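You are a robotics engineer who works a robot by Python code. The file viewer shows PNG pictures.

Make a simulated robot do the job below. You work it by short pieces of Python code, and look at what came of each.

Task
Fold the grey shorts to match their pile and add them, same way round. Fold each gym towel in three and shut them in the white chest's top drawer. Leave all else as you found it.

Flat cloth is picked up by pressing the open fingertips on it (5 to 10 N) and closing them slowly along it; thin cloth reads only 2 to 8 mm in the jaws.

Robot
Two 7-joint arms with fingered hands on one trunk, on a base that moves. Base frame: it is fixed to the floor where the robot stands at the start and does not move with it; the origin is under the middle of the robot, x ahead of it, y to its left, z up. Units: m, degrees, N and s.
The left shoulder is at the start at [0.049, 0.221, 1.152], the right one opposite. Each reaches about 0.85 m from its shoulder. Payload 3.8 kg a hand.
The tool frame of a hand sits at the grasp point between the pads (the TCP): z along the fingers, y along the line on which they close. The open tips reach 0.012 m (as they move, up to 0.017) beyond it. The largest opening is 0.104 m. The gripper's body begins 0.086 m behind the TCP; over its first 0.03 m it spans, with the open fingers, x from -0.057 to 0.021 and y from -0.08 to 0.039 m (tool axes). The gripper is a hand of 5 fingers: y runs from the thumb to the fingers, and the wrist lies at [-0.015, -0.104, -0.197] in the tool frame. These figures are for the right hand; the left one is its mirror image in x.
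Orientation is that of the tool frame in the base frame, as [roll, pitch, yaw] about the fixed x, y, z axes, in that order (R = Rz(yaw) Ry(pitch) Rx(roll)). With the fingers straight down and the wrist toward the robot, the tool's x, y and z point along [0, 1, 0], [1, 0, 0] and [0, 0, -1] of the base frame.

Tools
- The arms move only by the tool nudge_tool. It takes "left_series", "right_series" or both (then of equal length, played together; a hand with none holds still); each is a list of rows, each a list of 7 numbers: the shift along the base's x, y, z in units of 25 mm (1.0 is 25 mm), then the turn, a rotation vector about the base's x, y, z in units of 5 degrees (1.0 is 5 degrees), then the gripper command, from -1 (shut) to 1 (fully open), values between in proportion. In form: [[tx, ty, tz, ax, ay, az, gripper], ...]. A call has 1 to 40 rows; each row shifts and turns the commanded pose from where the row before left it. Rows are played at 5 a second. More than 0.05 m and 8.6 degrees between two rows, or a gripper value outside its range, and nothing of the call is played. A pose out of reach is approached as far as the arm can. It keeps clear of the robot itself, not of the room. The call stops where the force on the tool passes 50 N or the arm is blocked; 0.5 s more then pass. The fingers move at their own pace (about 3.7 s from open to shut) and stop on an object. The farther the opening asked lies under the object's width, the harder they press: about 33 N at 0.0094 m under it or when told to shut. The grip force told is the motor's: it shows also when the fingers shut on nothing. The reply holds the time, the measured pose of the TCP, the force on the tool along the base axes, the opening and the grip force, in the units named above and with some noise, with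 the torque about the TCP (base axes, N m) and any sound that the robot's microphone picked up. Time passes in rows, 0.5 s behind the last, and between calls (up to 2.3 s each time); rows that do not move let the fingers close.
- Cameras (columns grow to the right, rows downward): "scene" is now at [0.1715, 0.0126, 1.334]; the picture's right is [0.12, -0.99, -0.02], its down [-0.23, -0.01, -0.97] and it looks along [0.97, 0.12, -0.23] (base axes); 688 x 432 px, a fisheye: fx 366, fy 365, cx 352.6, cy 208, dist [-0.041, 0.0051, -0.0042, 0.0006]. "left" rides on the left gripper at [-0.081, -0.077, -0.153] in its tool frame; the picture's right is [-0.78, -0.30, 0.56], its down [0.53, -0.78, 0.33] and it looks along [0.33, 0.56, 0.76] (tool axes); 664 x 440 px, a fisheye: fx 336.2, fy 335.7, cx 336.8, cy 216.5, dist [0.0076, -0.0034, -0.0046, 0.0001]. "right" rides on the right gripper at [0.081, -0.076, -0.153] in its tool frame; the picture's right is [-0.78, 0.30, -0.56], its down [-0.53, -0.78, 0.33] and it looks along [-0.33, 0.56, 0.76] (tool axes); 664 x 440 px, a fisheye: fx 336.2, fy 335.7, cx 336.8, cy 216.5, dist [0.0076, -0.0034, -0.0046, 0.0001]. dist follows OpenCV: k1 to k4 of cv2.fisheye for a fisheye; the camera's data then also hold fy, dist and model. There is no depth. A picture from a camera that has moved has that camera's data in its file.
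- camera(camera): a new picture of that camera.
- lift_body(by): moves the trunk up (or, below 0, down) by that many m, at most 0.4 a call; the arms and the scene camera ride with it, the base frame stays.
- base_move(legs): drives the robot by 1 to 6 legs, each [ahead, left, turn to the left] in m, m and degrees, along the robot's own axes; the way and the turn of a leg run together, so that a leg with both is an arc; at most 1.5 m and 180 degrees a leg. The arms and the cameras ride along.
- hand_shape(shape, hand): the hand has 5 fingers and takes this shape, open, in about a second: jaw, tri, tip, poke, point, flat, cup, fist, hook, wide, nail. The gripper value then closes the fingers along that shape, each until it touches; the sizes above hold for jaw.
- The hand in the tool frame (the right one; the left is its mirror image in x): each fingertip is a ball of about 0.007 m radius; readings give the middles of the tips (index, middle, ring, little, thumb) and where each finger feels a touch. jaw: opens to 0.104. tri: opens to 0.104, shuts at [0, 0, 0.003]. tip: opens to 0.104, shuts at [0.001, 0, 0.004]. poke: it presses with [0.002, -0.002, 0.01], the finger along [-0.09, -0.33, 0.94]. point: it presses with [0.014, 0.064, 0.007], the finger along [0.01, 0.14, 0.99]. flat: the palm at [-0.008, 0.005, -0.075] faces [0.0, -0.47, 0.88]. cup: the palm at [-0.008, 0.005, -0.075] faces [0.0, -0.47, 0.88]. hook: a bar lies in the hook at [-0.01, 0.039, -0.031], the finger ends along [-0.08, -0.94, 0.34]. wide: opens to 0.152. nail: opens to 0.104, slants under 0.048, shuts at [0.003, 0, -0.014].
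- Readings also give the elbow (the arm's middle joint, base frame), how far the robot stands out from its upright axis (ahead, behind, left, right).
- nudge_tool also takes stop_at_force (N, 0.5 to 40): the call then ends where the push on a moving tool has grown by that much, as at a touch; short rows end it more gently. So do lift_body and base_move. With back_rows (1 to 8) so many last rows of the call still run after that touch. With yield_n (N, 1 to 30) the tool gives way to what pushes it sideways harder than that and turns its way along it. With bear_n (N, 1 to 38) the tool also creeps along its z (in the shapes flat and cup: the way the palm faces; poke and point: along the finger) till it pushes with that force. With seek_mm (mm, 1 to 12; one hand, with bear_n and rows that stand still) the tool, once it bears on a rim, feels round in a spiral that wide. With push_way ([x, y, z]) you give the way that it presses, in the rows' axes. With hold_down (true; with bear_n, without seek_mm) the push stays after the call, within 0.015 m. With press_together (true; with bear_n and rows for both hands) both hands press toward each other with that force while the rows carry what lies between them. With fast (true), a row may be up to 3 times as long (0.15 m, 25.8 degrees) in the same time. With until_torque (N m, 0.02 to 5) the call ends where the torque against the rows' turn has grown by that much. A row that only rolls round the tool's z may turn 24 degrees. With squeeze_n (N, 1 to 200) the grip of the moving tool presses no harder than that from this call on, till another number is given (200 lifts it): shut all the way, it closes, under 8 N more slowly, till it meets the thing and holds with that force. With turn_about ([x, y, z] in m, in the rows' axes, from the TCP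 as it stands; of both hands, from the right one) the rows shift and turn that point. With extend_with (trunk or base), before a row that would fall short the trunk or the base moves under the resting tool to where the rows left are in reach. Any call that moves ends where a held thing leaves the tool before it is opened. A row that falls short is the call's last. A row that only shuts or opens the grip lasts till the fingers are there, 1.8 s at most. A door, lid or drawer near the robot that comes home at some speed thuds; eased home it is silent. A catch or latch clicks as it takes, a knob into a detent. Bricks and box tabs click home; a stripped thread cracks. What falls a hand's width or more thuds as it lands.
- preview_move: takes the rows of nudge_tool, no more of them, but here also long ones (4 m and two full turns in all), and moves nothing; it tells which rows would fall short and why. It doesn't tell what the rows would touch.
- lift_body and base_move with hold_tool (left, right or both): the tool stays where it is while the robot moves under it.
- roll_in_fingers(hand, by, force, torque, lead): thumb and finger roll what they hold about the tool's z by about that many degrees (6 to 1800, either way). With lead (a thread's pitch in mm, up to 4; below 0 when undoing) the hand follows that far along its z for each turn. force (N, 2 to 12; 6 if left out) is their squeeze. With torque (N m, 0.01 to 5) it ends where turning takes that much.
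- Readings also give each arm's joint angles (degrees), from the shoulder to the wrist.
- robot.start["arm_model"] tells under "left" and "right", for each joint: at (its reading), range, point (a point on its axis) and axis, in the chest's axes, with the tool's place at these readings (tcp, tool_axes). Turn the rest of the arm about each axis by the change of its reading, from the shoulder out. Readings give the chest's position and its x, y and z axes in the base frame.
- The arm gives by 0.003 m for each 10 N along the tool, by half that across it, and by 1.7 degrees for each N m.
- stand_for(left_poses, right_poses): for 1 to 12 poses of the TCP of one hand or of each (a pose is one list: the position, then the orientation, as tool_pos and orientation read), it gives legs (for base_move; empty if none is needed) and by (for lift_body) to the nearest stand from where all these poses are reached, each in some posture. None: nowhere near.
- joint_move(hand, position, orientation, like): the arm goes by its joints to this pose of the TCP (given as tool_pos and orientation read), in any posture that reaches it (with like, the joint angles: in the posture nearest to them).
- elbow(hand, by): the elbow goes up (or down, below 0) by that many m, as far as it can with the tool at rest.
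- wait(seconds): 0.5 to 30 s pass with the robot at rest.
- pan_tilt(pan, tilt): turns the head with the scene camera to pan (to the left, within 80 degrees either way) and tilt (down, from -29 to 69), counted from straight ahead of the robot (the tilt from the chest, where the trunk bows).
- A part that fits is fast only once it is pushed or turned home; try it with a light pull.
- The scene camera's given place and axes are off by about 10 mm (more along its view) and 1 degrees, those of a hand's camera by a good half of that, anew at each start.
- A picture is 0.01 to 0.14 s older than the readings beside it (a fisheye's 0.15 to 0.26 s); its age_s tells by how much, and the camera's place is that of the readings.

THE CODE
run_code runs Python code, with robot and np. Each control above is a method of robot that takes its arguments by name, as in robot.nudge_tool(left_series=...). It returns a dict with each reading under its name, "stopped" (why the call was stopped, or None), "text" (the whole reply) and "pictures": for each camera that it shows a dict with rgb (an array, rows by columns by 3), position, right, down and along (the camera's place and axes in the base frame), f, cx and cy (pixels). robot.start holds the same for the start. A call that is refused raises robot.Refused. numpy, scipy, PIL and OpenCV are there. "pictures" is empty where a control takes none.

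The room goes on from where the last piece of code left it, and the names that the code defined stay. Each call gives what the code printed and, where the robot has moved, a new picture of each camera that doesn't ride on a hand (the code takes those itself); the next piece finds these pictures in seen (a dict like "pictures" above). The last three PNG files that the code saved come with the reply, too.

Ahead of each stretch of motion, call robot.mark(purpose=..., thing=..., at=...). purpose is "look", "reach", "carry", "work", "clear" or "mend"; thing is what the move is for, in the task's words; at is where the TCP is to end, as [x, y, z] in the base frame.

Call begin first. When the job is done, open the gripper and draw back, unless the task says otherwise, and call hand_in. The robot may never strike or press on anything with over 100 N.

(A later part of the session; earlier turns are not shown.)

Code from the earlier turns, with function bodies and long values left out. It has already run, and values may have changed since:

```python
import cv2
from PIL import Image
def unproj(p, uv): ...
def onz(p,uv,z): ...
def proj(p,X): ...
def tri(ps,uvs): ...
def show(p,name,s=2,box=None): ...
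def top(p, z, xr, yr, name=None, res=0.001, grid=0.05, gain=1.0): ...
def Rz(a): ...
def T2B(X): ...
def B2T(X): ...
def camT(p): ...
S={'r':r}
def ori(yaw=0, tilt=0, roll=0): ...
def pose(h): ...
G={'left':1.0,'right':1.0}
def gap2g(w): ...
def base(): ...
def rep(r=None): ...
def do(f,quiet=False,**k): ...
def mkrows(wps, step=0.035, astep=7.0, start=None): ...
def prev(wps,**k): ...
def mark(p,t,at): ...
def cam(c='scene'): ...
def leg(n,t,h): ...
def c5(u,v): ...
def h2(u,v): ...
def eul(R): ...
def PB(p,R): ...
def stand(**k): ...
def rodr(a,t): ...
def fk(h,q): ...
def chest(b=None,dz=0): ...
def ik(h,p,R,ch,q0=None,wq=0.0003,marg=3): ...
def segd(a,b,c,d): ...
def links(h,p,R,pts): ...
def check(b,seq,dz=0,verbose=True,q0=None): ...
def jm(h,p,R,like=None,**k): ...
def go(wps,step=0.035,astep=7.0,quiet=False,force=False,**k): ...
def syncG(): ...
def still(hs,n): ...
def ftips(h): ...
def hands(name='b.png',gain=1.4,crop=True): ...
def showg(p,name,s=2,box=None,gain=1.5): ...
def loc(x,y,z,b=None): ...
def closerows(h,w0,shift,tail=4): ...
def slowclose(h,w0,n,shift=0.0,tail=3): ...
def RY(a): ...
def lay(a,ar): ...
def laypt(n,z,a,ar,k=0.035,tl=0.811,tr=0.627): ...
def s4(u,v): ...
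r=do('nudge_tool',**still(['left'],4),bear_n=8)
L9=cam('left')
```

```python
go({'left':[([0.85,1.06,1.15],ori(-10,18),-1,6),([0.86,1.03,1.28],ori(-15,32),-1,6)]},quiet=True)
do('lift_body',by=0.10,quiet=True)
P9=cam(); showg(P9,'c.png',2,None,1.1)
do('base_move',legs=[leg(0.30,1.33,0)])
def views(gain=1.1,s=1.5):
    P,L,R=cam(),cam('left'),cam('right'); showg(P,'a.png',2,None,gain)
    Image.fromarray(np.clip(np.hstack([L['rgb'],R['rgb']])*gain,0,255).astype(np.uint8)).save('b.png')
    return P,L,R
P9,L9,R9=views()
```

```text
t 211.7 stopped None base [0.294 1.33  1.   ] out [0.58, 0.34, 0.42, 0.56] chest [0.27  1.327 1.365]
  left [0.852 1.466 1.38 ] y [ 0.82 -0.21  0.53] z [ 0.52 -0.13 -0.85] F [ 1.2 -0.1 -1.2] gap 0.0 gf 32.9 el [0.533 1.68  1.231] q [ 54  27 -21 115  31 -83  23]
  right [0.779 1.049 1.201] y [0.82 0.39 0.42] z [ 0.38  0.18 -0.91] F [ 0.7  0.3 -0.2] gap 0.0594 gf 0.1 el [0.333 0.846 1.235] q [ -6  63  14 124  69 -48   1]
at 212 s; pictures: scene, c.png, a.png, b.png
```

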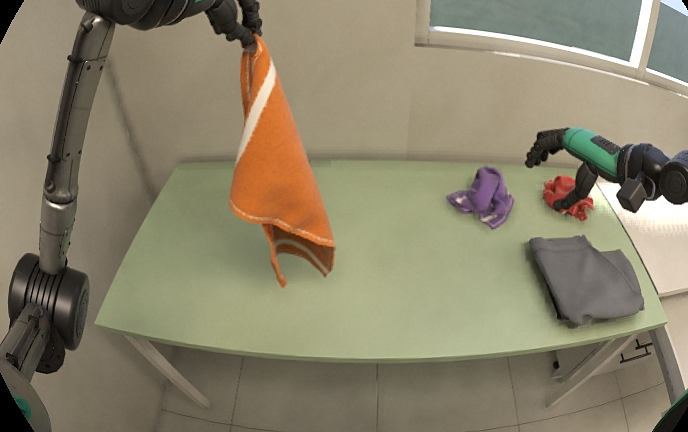

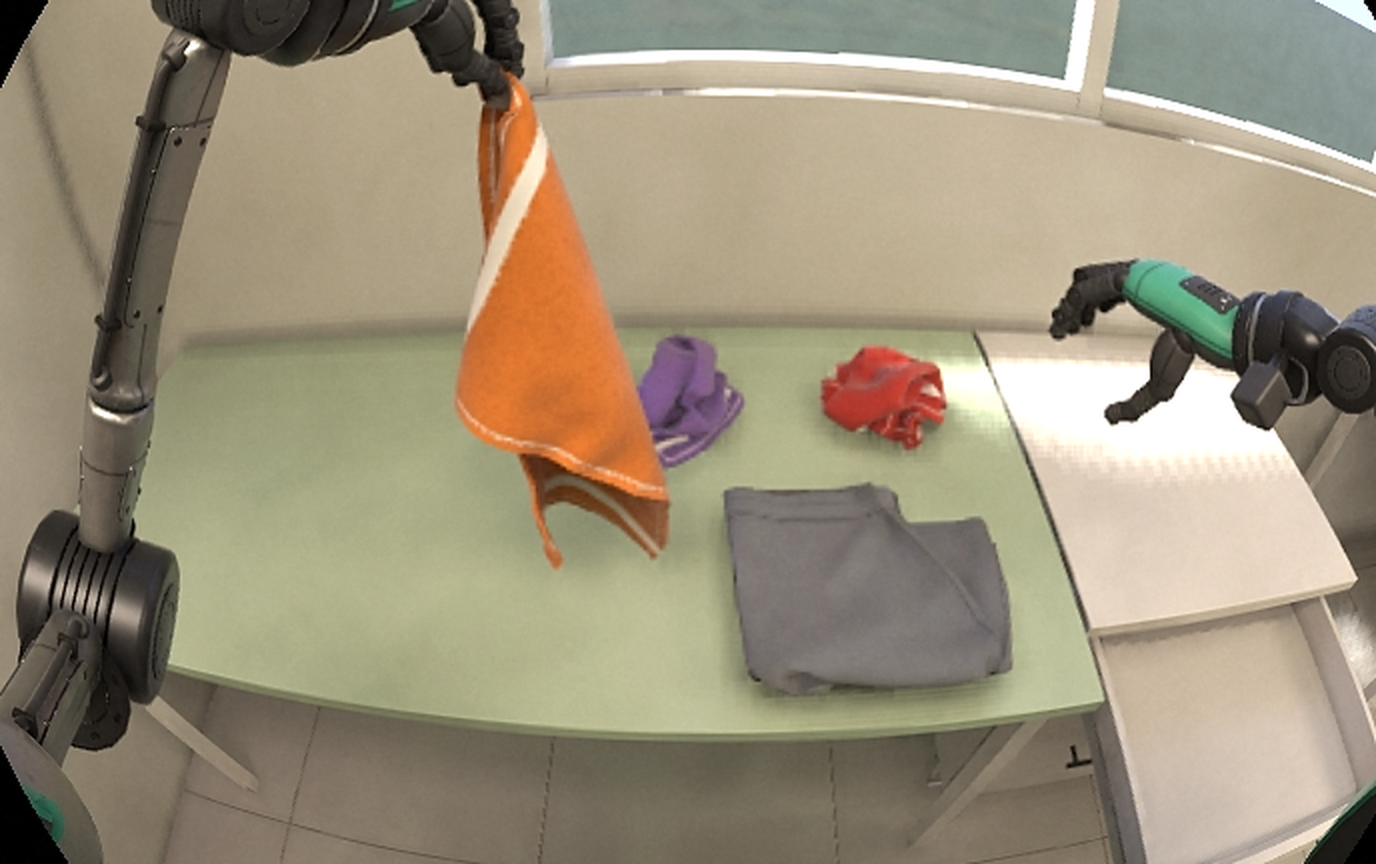

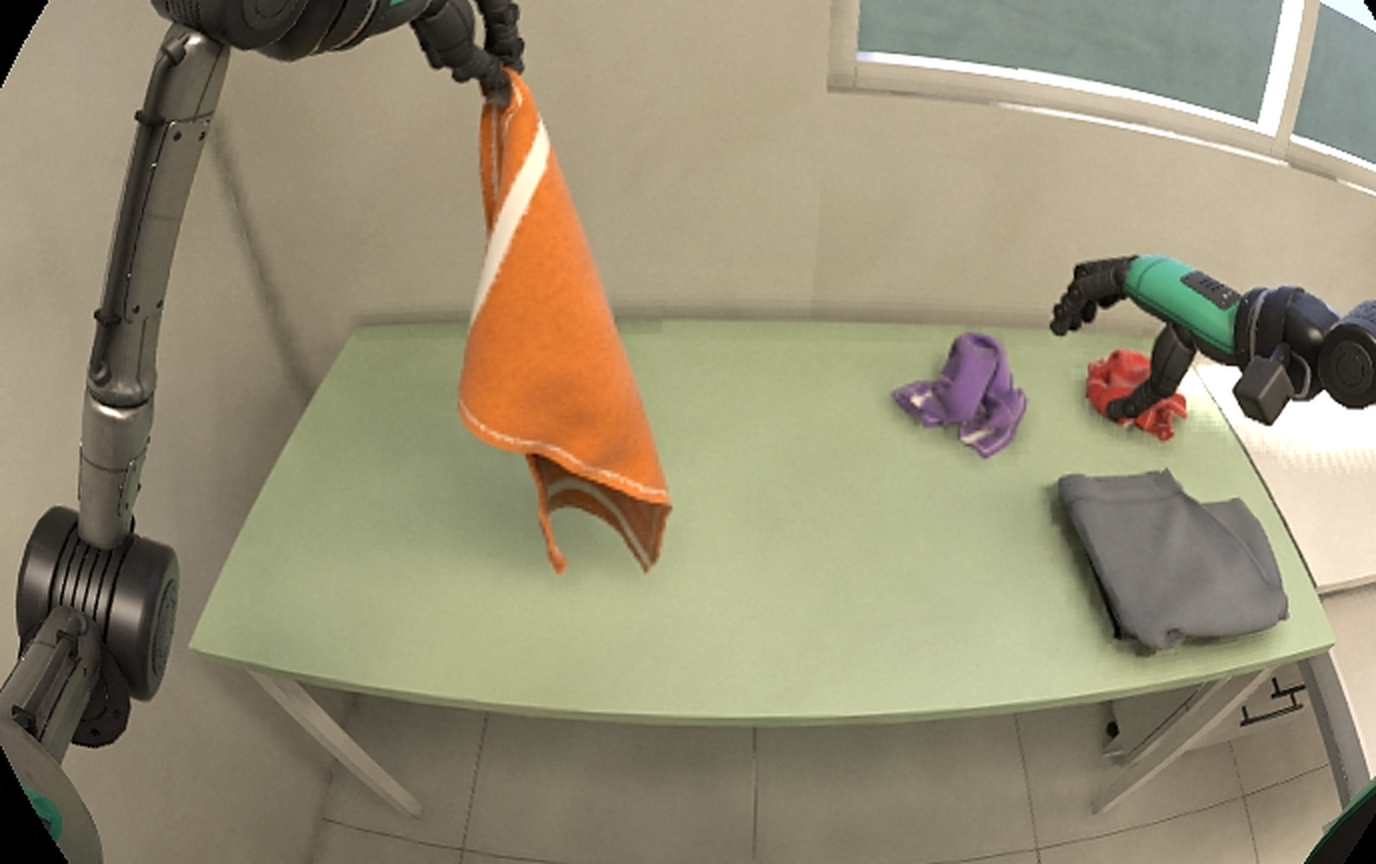

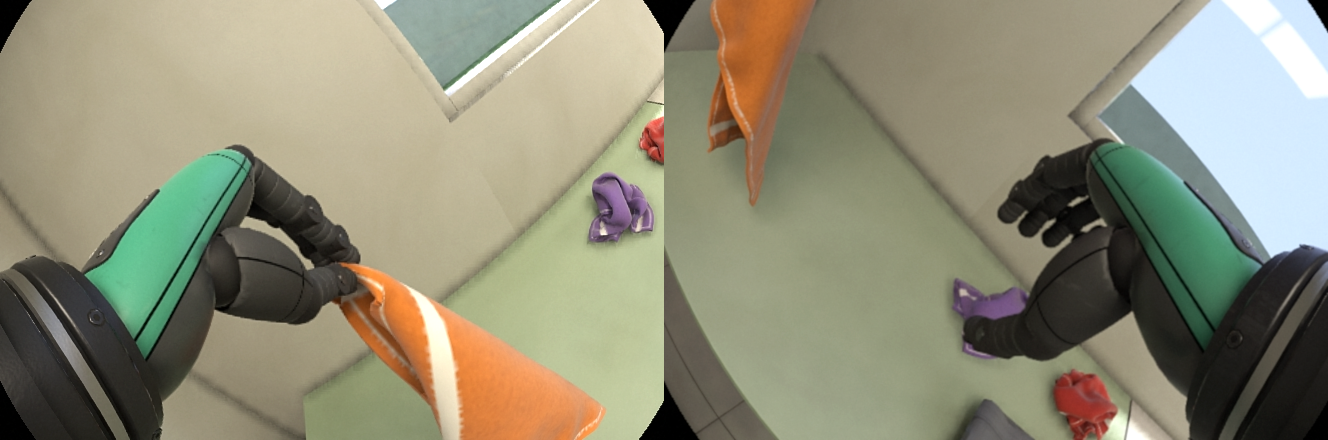

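```python
A=pose('left')[0]
for nm,a,b in (('B',(280,286),(45,152)),('Bp',(324,286),(88,206))):
    X,e=tri([P9,R9],[a,b]); print(nm,X,e,np.linalg.norm(X-A))
showg(P9,'a.png',4,(190,10,380,300),1.1)
showg(R9,'b.png',4,(0,0,200,230),1.3)
```

```text
B [0.827 1.488 0.893] [2.0490641866975046, 2.5139437694664246] 0.48801429274265906
Bp [0.891 1.406 0.817] [3.7191177730881075, 4.686333381319514] 0.5674721439427175
at 212 s; pictures: a.png, b.png
```

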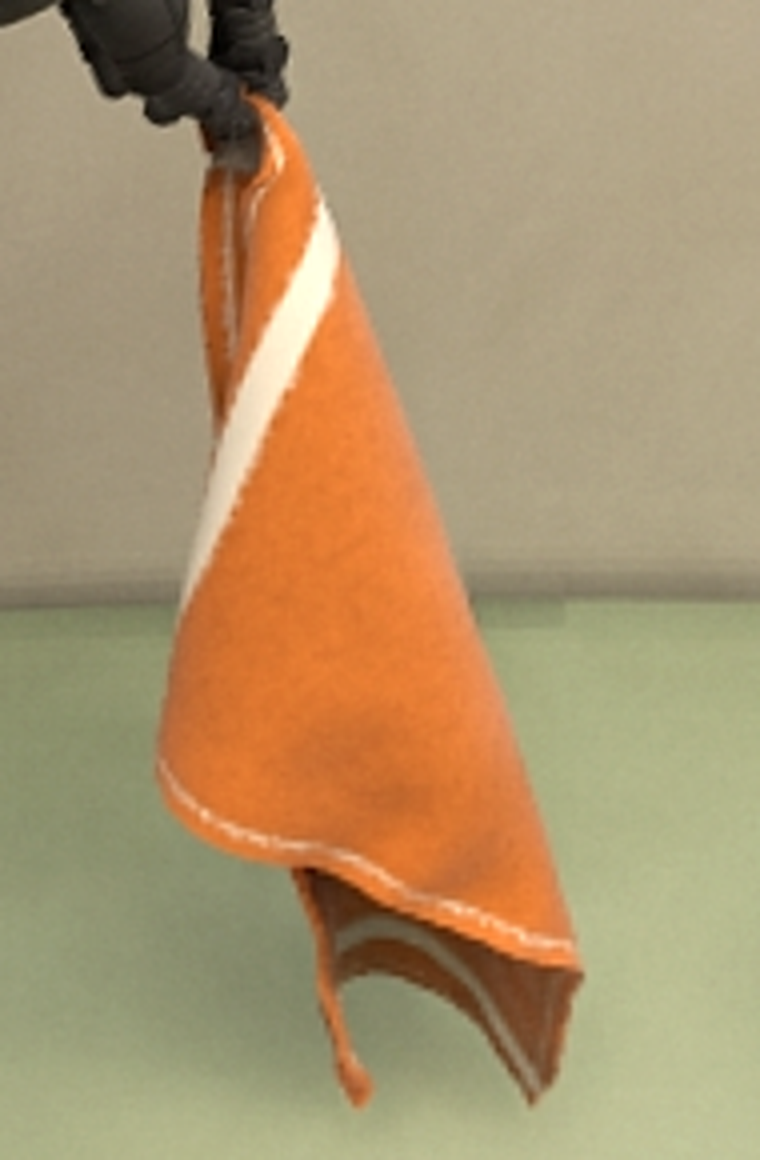

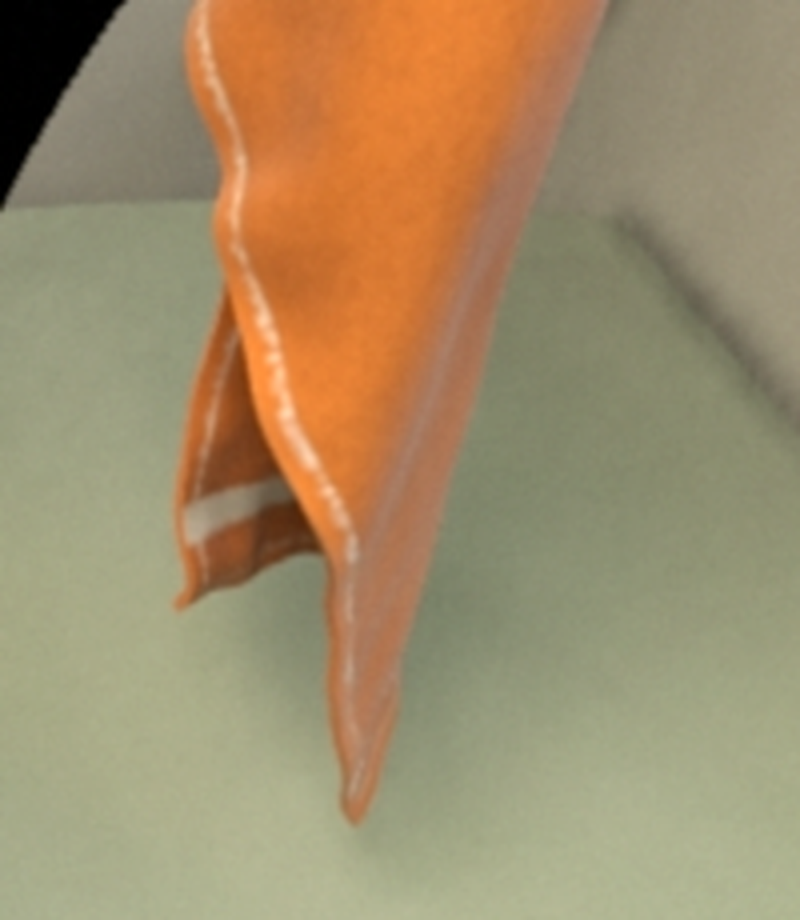

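```python
q0={h:S['r'][h+'_joint angles'] for h in ('left','right')}
for p in ([0.78,1.40,1.40],[0.74,1.36,1.40]):
    print(p,check(base(),[{'left':(p,ori(y,t))} for y,t in ((-50,25),(-90,20),(-120,15),(-150,10))],q0=q0))
prev({'left':[([0.76,1.39,1.40],ori(-75,22),-1),([0.76,1.39,1.40],ori(-135,12),-1)]})
```

```text
l e0.000 a0.0 q[ 59  21 -15 109  64 -91   0] el[0.55 1.65 1.25]
 l e0.000 a0.0 q[  71   12  -12   77   86 -108  -37] el[0.59 1.61 1.3 ]
 l e0.000 a0.0 q[  97   17  -58   44  127 -112  -71] el[0.59 1.61 1.42]
 l e0.022 a9.7 q[ 119   14 -109   45  161 -112 -106] el[0.56 1.6  1.5 ]
[0.78, 1.4, 1.4] [0.022 9.669 9.   ]
 l e0.000 a0.0 q[ 59  20 -19 117  61 -92   9] el[0.56 1.64 1.25]
 l e0.000 a0.0 q[  67   10  -14   89   87 -106  -28] el[0.58 1.6  1.28]
 l e0.000 a0.0 q[  85   13  -38   62  113 -112  -55] el[0.59 1.6  1.36]
 l e0.011 a4.8 q[ 117   12 -103   48  161 -112  -99] el[0.57 1.59 1.49]
[0.74, 1.36, 1.4] [0.011 4.84  9.   ]
every row is in reach
left fingertips at the last pose, as now bent (base frame): [[0.43, 1.522, 1.397], [0.443, 1.516, 1.399], [0.464, 1.509, 1.401], [0.476, 1.502, 1.413], [0.443, 1.528, 1.396]]
at 215 s; pictures: scene
```

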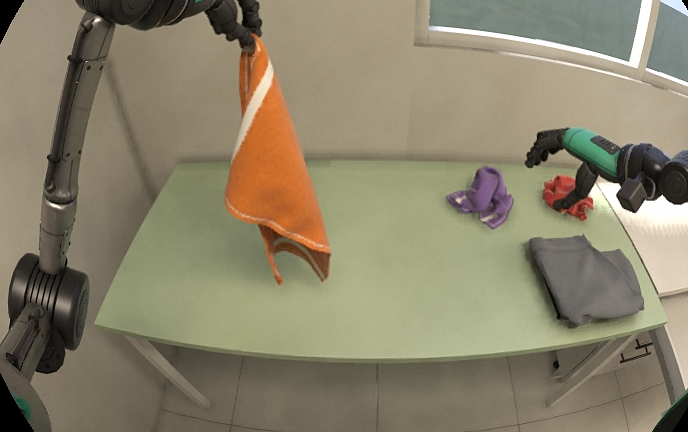

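```python
mark('work','orange gym towel',[0.77,1.39,1.40])
go({'left':[([0.79,1.41,1.40],ori(-75,22),-1),([0.77,1.39,1.40],ori(-135,14),-1)],'right':[([0.79,1.09,1.16],ori(15,15,30),gap2g(0.06)),([0.80,1.13,1.13],ori(0,0,60),gap2g(0.06))]},astep=6)
do('wait',seconds=2,quiet=True)
P9,L9,R9=views()
```

```text
NOT RUN (rows from 0 of 22): left hand would fall short: row 22 (row 22: joint 5, 6 at its end (1 is at the shoulder); short by 0.003 m and 3.0 degrees; no clear posture reaches the last pose from here; it does with the base 0.1 m ahead and 0.0 to the left; it does with the tool turned by [3.0, -14.0, 3.0] degrees about the base axes; with extend_with the robot looks for a place from which the rows are in reach)
Traceback (most recent call last):
  File "code71", line 2, in <module>
    go({'left':[([0.79,1.41,1.40],ori(-75,22),-1),([0.77,1.39,1.40],ori(-135,14),-1)],'right':[([0.79,1.09,1.16],ori(15,15,30),gap2g(0.06)),([0.80,1.13,1.13],ori(0,0,60),gap2g(0.06))]},astep=6)
    ~~^^^^^^^^^^^^^^^^^^^^^^^^^^^^^^^^^^^^^^^^^^^^^^^^^^^^^^^^^^^^^^^^^^^^^^^^^^^^^^^^^^^^^^^^^^^^^^^^^^^^^^^^^^^^^^^^^^^^^^^^^^^^^^^^^^^^^^^^^^^^^^^^^^^^^^^^^^^^^^^^^^^^^^^^^^^^^^^^^^^^^^^^^^^
  File "code19", line 8, in go
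    print('NOT RUN (rows from %d of %d):'%(a,n),'\n'.join(l for l in t.split('\n') if 'fingertips at' not in l)); raise RuntimeError('unreachable')
                                                                                                                  ^^^^^^^^^^^^^^^^^^^^^^^^^^^^^^^^^
RuntimeError: unreachable
at 215 s; pictures: scene
```

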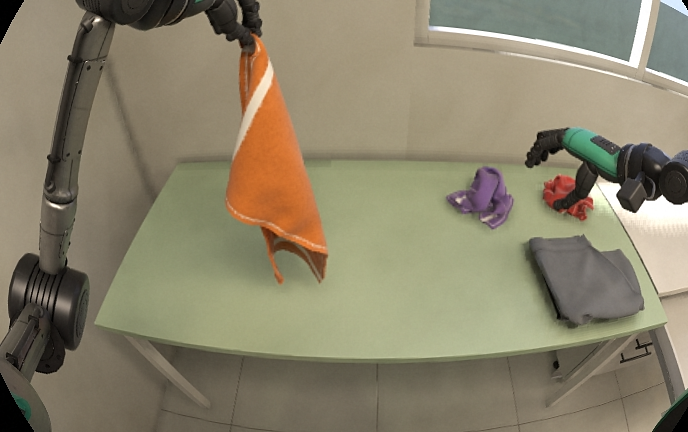

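```python
go({'left':[([0.79,1.41,1.40],ori(-75,22),-1),([0.755,1.39,1.395],ori(-133,12),-1)],'right':[([0.79,1.09,1.16],ori(15,15,30),gap2g(0.06)),([0.80,1.13,1.13],ori(0,0,60),gap2g(0.06))]},astep=6)
do('wait',seconds=2,quiet=True)
P9,L9,R9=views()
```

```text
t 222.1 stopped None base [0.294 1.33  1.   ] out [0.63, 0.34, 0.34, 0.5] chest [0.27  1.329 1.365]
  left [0.755 1.392 1.395] y [-0.66 -0.72  0.21] z [-0.14 -0.16 -0.98] F [ 0.1 -0.1 -0.5] gap 0.0 gf 33.3 el [0.584 1.608 1.439] q [ 103   16  -74   45  139 -115  -80]
  right [0.799 1.132 1.131] y [ 1.  0. -0.] z [-0.    0.87 -0.5 ] F [ 1.3 -0.6 -1. ] gap 0.0594 gf 0.1 el [0.375 0.901 1.167] q [  8  46  -5 102  92 -50  22]
   left joints allow a turn about the tool's z of: [0.0, -230.0] | right joints allow a turn about the tool's z of: [160.0, -110.0]
at 224 s; pictures: scene, a.png, b.png
```

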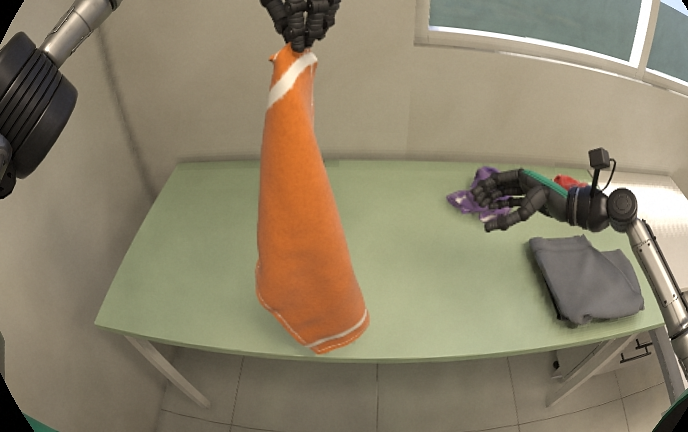

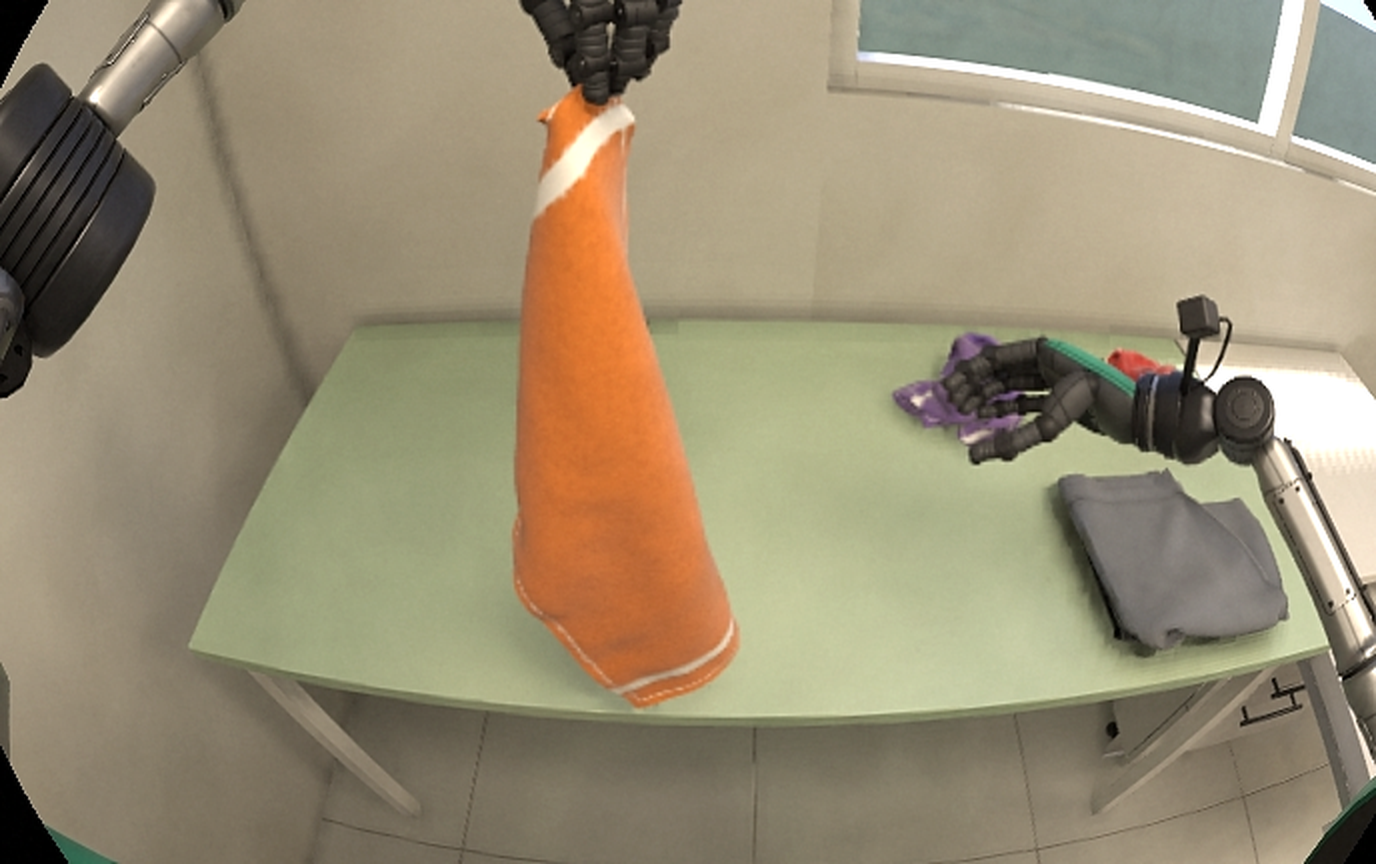

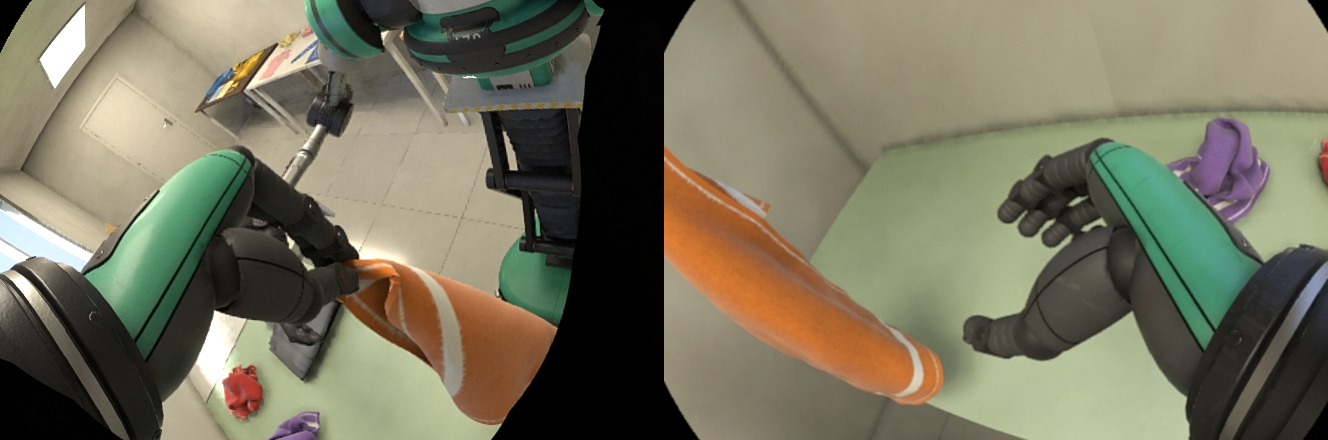

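```python
showg(R9,'a.png',4,(0,130,300,420),1.2)
showg(L9,'b.png',4,(320,230,580,440),1.1)
```

```text
at 224 s; pictures: a.png, b.png
```

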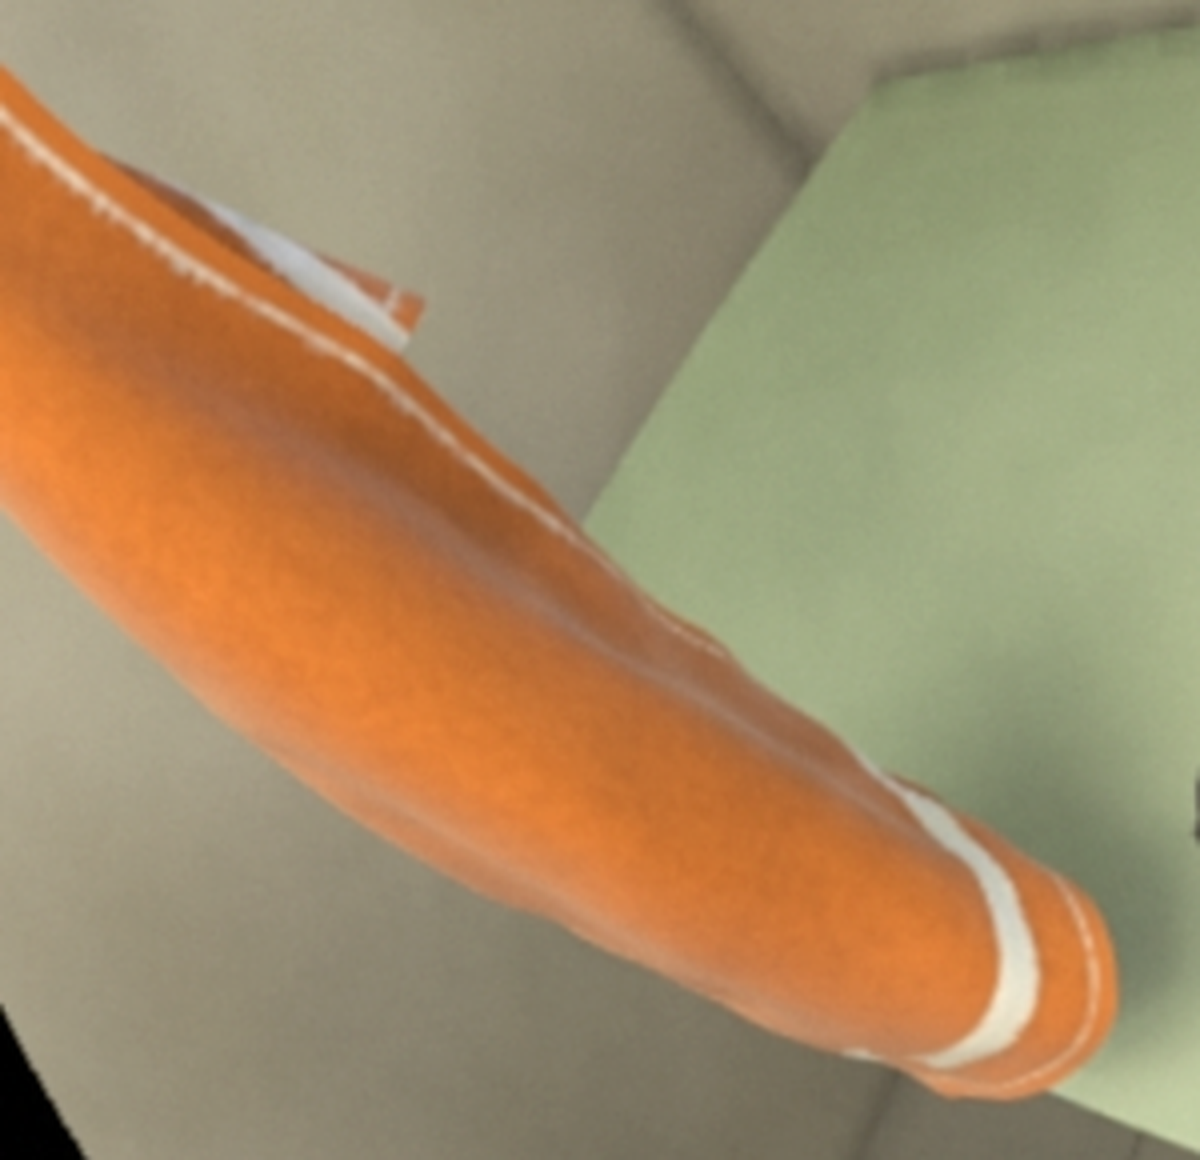

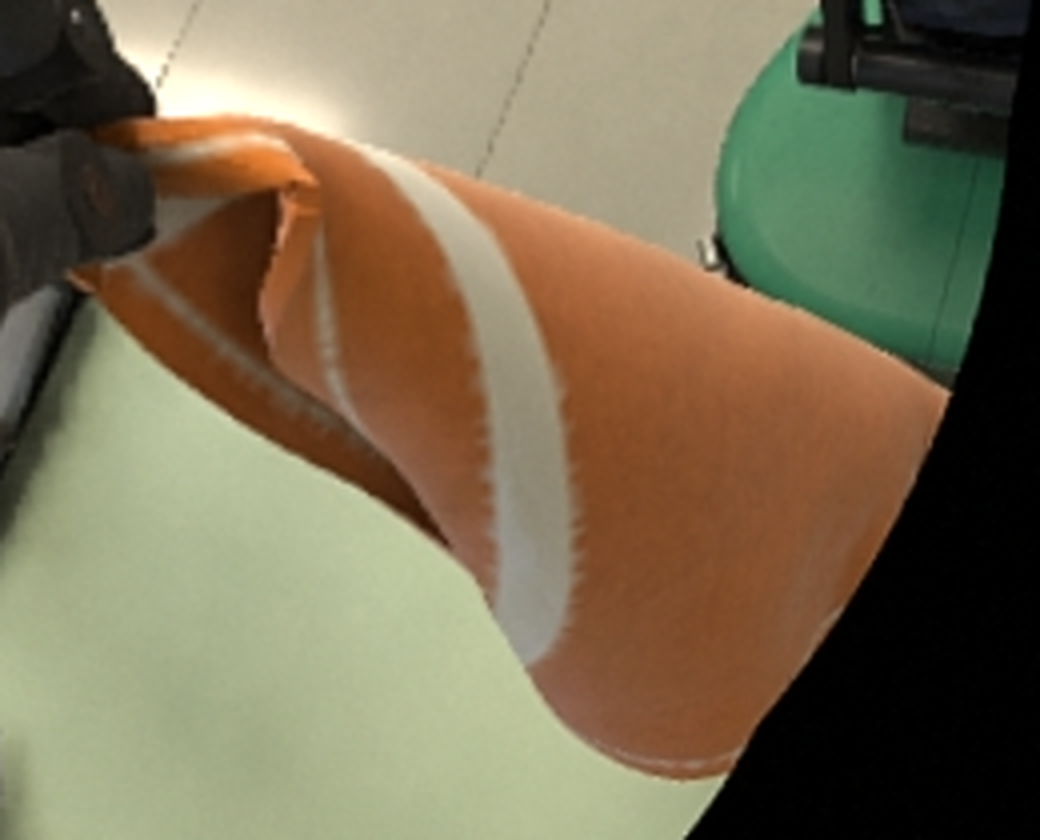

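```python
def orient(z,y):
    z=np.array(z,float);z/=np.linalg.norm(z);y=np.array(y,float);y-=z*(y@z);y/=np.linalg.norm(y)
    return np.stack([np.cross(y,z),y,z],1)
def shake(head,dip=0,hand='right'):
    # level hand pointing along heading 'head', dipped down by 'dip', index side up
    a=np.radians(head);d=np.radians(dip); s=1 if hand=='right' else -1
    return orient([np.cos(a)*np.cos(d),np.sin(a)*np.cos(d),-np.sin(d)],[s*np.sin(a),-s*np.cos(a),0])
w={'left':[([0.80,1.40,1.41],ori(-60,25),-1),([0.87,1.36,1.43],ori(8,35),-1)],'right':[([0.76,1.17,1.04],shake(60,15),gap2g(0.06)),([0.73,1.27,0.96],shake(30,5),gap2g(0.06))]}
print(check(base(),[{h:w[h][i][:2] for h in w} for i in range(2)],q0={h:S['r'][h+'_joint angles'] for h in w}))
mark('reach','orange gym towel',[0.85,1.36,0.95])
go(w,astep=6)
do('wait',seconds=2,quiet=True)
P9,L9,R9=views()
```

```text
l e0.000 a0.0 q[101  51 -74  97 114 -52 -14] el[0.5  1.76 1.41] r e0.000 a0.0 q[-20  14   3 113  64 -23  29] el[0.24 1.04 1.09] clr 0.332
 l e0.000 a0.0 q[110  25 -84  99  39 -87  78] el[0.56 1.65 1.46] r e0.000 a0.0 q[-24  -8 -17  93  49  29  28] el[0.22 1.16 1.09] clr 0.326
[0.    0.018 0.326]
t 231.6 stopped None base [0.294 1.33  1.   ] out [0.59, 0.34, 0.38, 0.38] chest [0.27  1.329 1.365]
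  left [0.869 1.359 1.431] y [0.81 0.11 0.57] z [ 0.57  0.07 -0.82] F [ 0.9  0.2 -1.4] gap 0.0 gf 34.0 el [0.54  1.649 1.513] q [123  24 -99  99  49 -80  86]
  right [0.73 1.27 0.96] y [ 0.5  -0.86 -0.01] z [ 0.86  0.5  -0.09] F [0.7 0.3 0. ] gap 0.0594 gf 0.1 el [0.304 1.031 1.083] q [ -6  20 -48  93  93  56  14]
   left joints allow a turn about the tool's z of: [150.0, -110.0] | right joints allow a turn about the tool's z of: [70.0, -360.0]
at 234 s; pictures: scene, a.png, b.png
```

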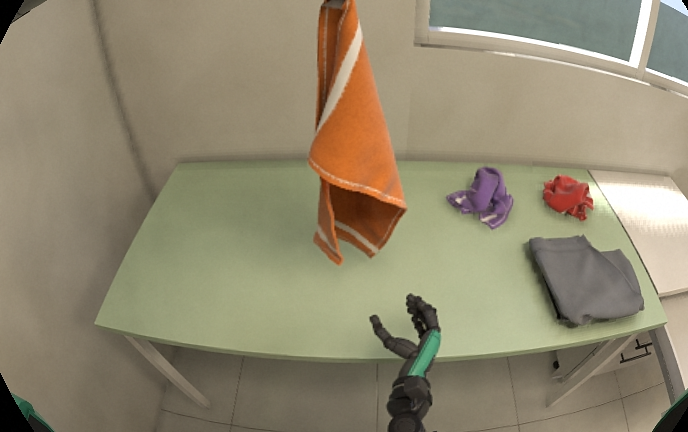

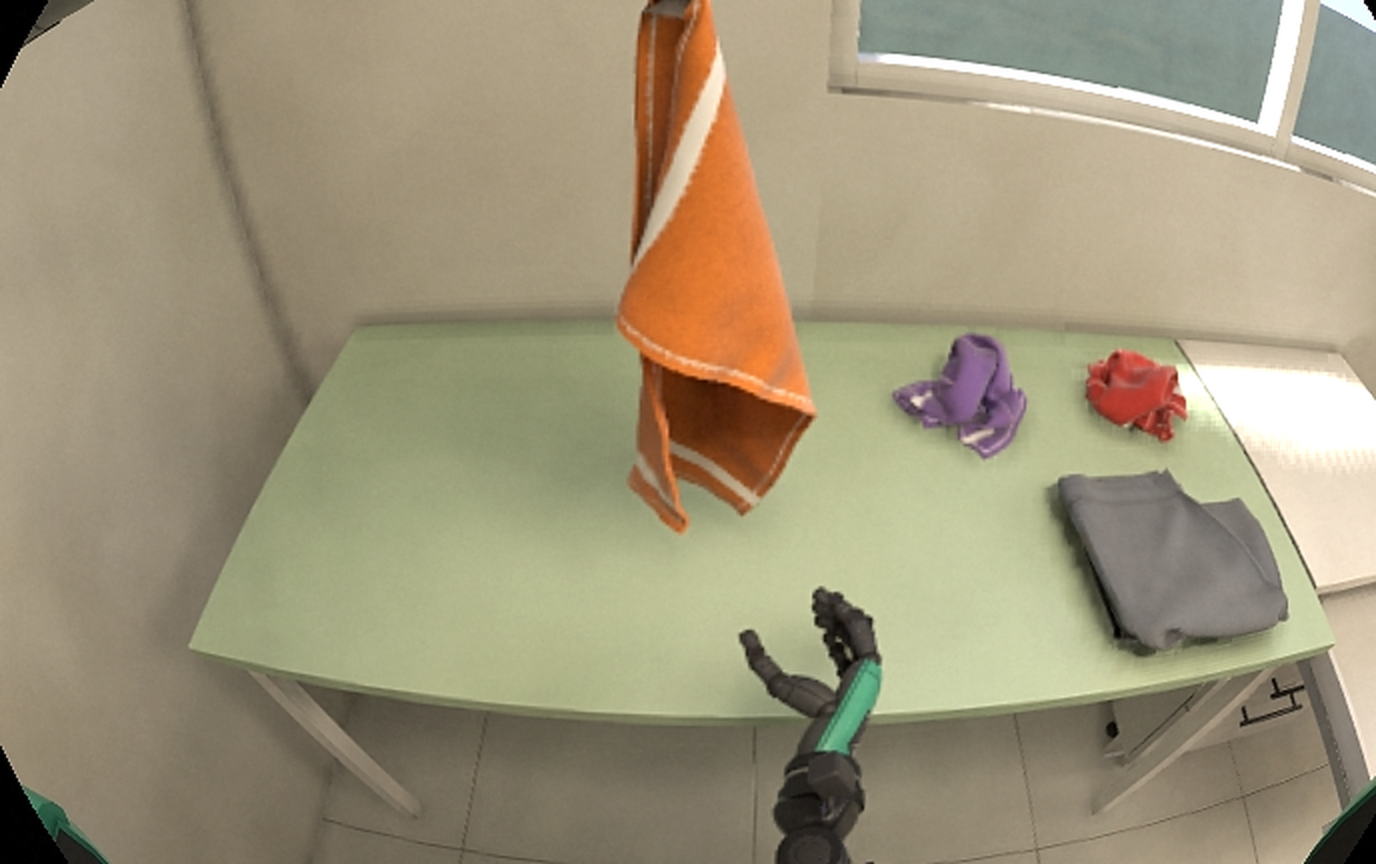

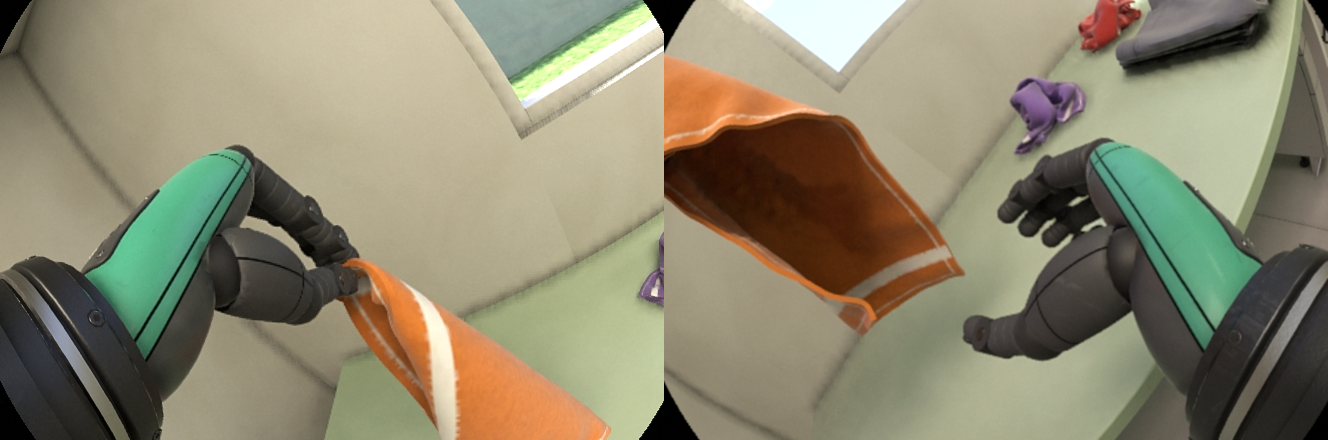

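```python
do('wait',seconds=3,quiet=True)
Pa,Ra=P9,R9
P9=cam();R9=cam('right')
def zoom(p,box,s,gain=1.15,step=10):
    im=Image.fromarray(np.clip(p['rgb'].astype(float)*gain,0,255).astype(np.uint8)).crop(box)
    im=np.array(im.resize((int(im.width*s),int(im.height*s)),Image.BICUBIC))
    ov=im.copy()
    us=range(-(-box[0]//step)*step,box[2],step); vs=range(-(-box[1]//step)*step,box[3],step)
    for u in us: c=int((u-box[0]+0.5)*s); cv2.line(ov,(c,0),(c,im.shape[0]),(0,255,255),1)
    for v in vs: c=int((v-box[1]+0.5)*s); cv2.line(ov,(0,c),(im.shape[1],c),(0,255,255),1)
    im=cv2.addWeighted(ov,0.25,im,0.75,0)
    for u in us: cv2.putText(im,str(u),(int((u-box[0]+0.5)*s)+1,11),0,0.38,(255,255,0),1)
    for v in vs: cv2.putText(im,str(v),(0,int((v-box[1]+0.5)*s)-2),0,0.38,(255,255,0),1)
    return im
def side(ims,name):
    H=max(i.shape[0] for i in ims); Image.fromarray(np.hstack([np.pad(i,((0,H-i.shape[0]),(0,4),(0,0))) for i in ims])).save(name)
side([zoom(P9,(300,180,410,290),6),zoom(R9,(140,250,250,360),6)],'a.png')
side([zoom(Pa,(300,180,410,290),6),zoom(Ra,(140,250,250,360),6)],'b.png')
```

```text
at 240 s; pictures: scene, a.png, b.png
```

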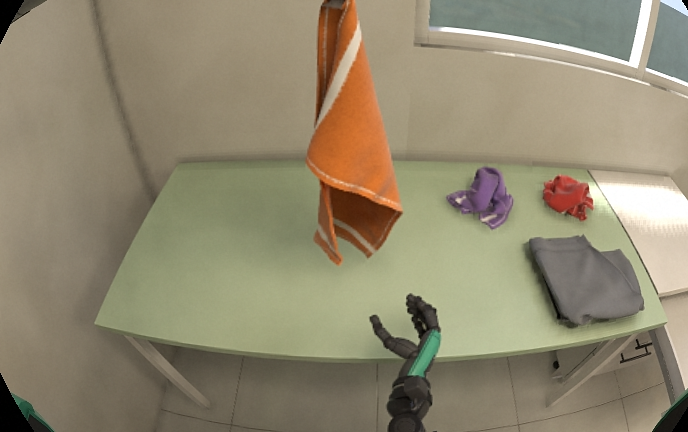

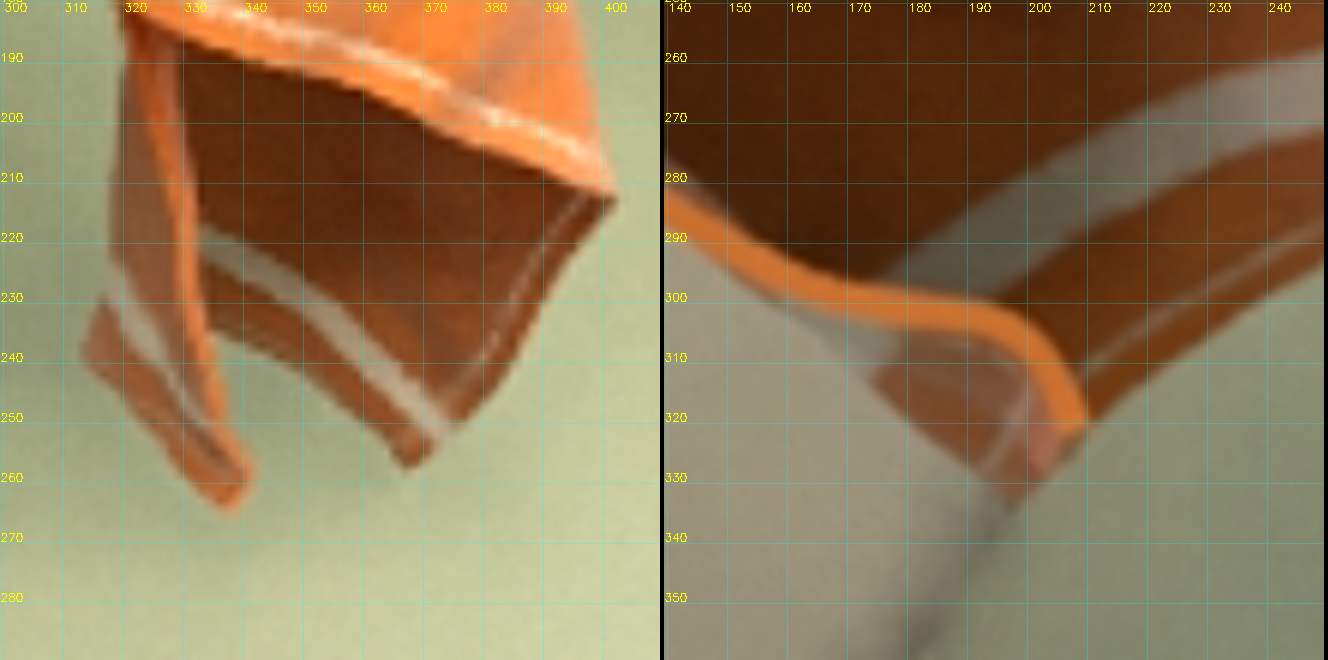

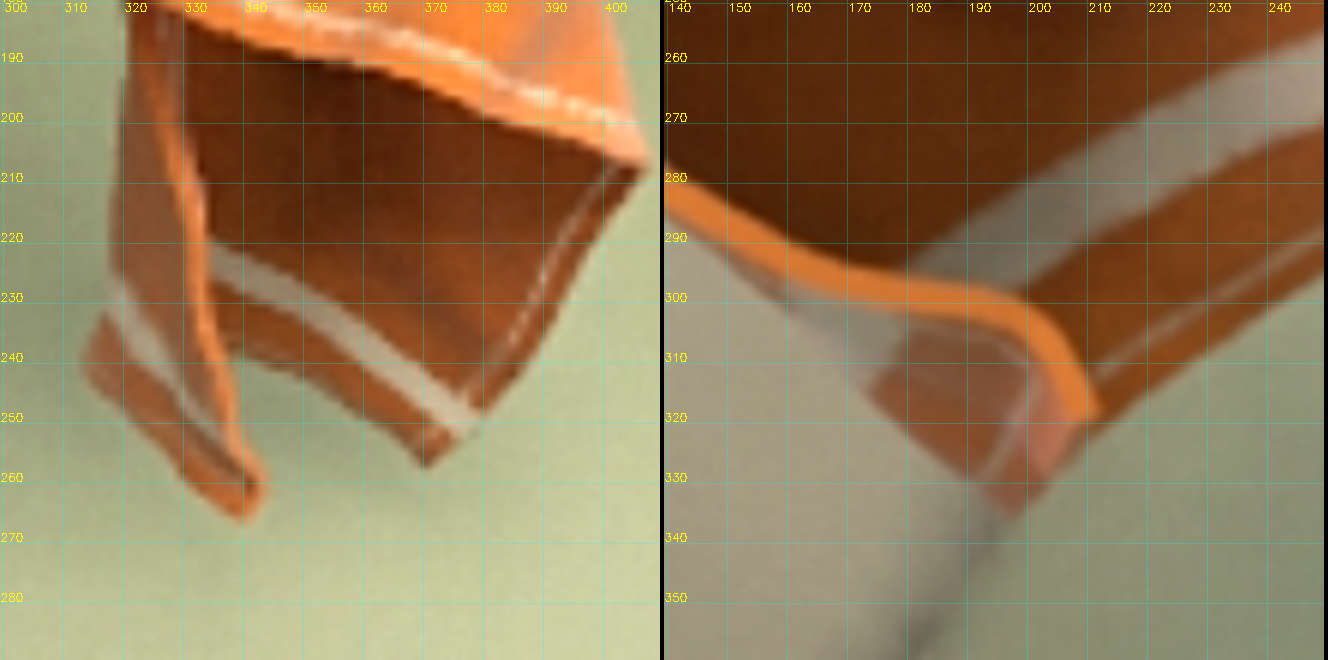

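```python
B,e=tri([P9,R9],[(338,264),(208,322)]);print(B,e)
B2,e=tri([P9,R9],[(313,239),(197,334)]);print(B2,e)
B3,e=tri([P9,R9],[(335,249),(172,300)]);print(B3,e)
Bp,e=tri([P9,R9],[(368,258),(298,273)]);print(Bp,e)
```

```text
[0.814 1.363 0.984] [1.4786686219344574, 3.335033025050765]
[0.896 1.416 0.962] [2.226889524457568, 4.133700337983957]
[0.822 1.367 1.016] [2.202282537282461, 4.8484462799938255]
[0.893 1.302 0.908] [2.972875986120183, 5.850626027649785]
at 240 s; pictures: none, as the robot has not moved
```

```python
go({'right':[([0.755,1.328,0.998],shake(31,0),gap2g(0.045),4),([0.79,1.349,0.998],shake(31,0),gap2g(0.045),3)]})
P9=cam();R9=cam('right')
side([zoom(P9,(290,200,400,310),6),zoom(R9,(220,200,380,360),4.1)],'a.png')
print(proj(R9,[B,B2,B3]),proj(R9,ftips('right')),proj(P9,ftips('right')))
```

```text
t 242.2 stopped None base [0.294 1.33  1.   ] out [0.59, 0.34, 0.38, 0.32] chest [0.27  1.33  1.365]
  left [0.869 1.359 1.431] y [0.81 0.11 0.57] z [ 0.57  0.07 -0.82] F [ 0.6 -0.1 -1.1] gap 0.0 gf 33.3 el [0.54  1.649 1.512] q [123  24 -99  99  49 -80  86]
  right [0.791 1.35  0.998] y [ 0.51 -0.86 -0.  ] z [0.86 0.51 0.01] F [ 0.6 -0.1  0.2] gap 0.0462 gf 0.1 el [0.359 1.102 1.075] q [  5   6 -50  80  90  57  14]
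   right joints allow a turn about the tool's z of: [70.0, -360.0]
[[334.033 297.163]
 [292.015 326.342]
 [287.016 274.836]] [[343.356 233.068]
 [364.91  246.964]
 [388.154 259.464]
 [417.506 263.248]
 [319.958 329.277]] [[360.206 257.923]
 [360.149 264.311]
 [360.722 271.631]
 [364.766 280.485]
 [329.858 273.528]]
at 242 s; pictures: scene, a.png
```

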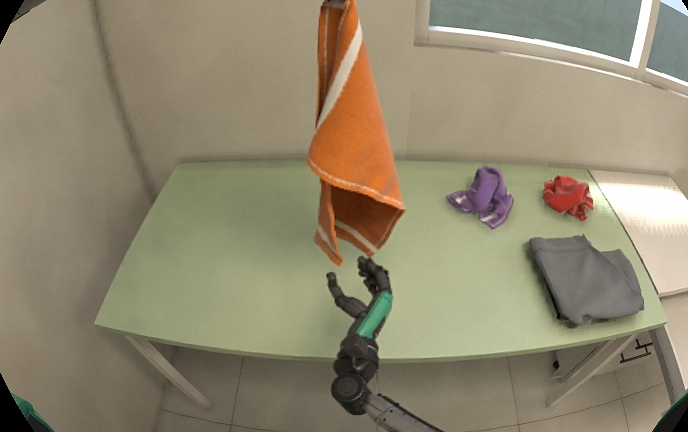

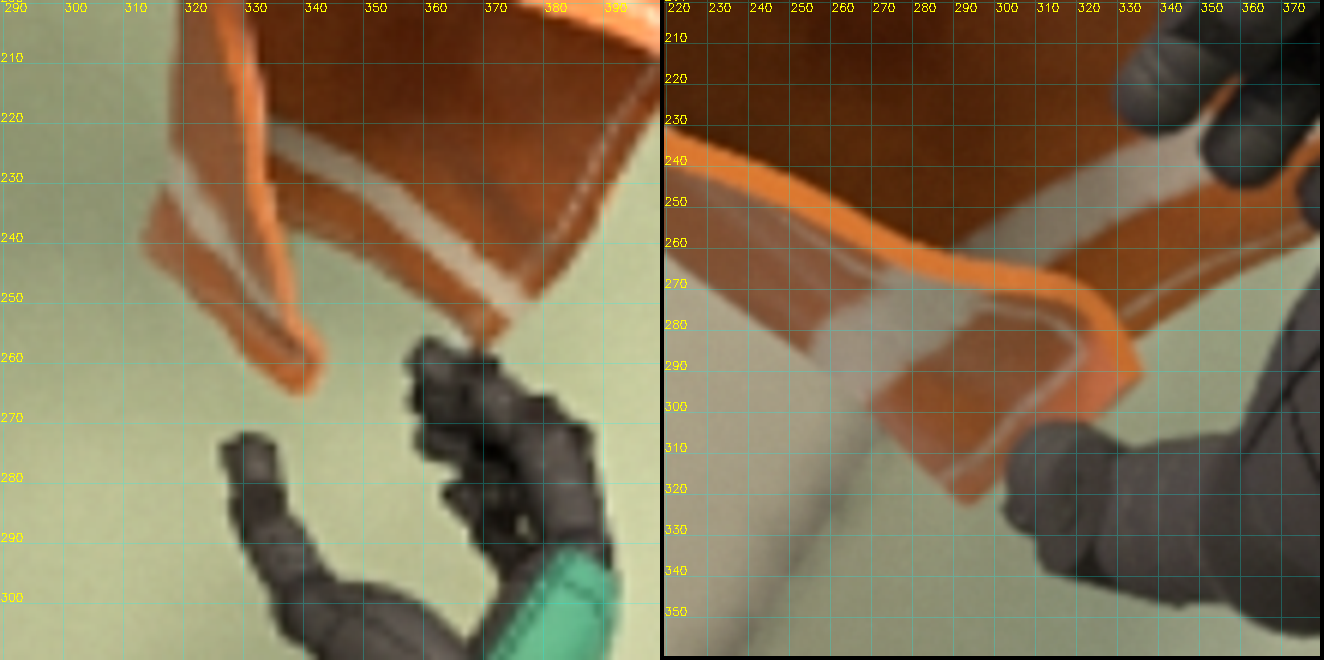

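```python
B,e=tri([P9,R9],[(339.5-1,264.5-2.3),(335+4,290+13)]);print(B,e)
p,R=pose('right');print('in tool',R.T@(B-p))
tgt=B+R[:,2]*0.016+np.array([0,0,0.016])
print(tgt)
go({'right':[(tgt,None,None,4)]},quiet=True)
G['right']=-1.0
r=do('nudge_tool',**still(['right'],2)); print(r['right_fingertips'])
P9=cam();R9=cam('right')
side([zoom(P9,(290,200,400,310),6),zoom(R9,(220,200,380,360),4.1)],'a.png')
```

```text
[0.824 1.366 0.973] [0.2717541039749531, 0.7606700644896188]
in tool [-0.025  0.003  0.037]
[0.838 1.374 0.989]
t 247.6 stopped None base [0.294 1.33  1.   ] out [0.59, 0.34, 0.38, 0.32] chest [0.27  1.329 1.365]
  left [0.869 1.359 1.431] y [0.81 0.11 0.57] z [ 0.57  0.07 -0.82] F [ 1.   0.1 -1.2] gap 0.0 gf 33.1 el [0.54  1.649 1.512] q [123  24 -99  99  49 -80  86]
  right [0.838 1.373 0.988] y [ 0.51 -0.86 -0.  ] z [0.86 0.51 0.  ] F [ 0.7 -0.2  0.1] gap 0.0 gf 33.2 el [0.401 1.14  1.087] q [ 14  -1 -50  65  89  55  19]
   right joints allow a turn about the tool's z of: [70.0, -360.0]
[[0.0061, 0.0053, 0.0048], [-0.0082, 0.0048, 0.0039], [-0.0276, 0.0006, 0.0011], [-0.0416, 0.0022, -0.0128], [0.0012, -0.0064, 0.0035]]
at 248 s; pictures: scene, a.png
```

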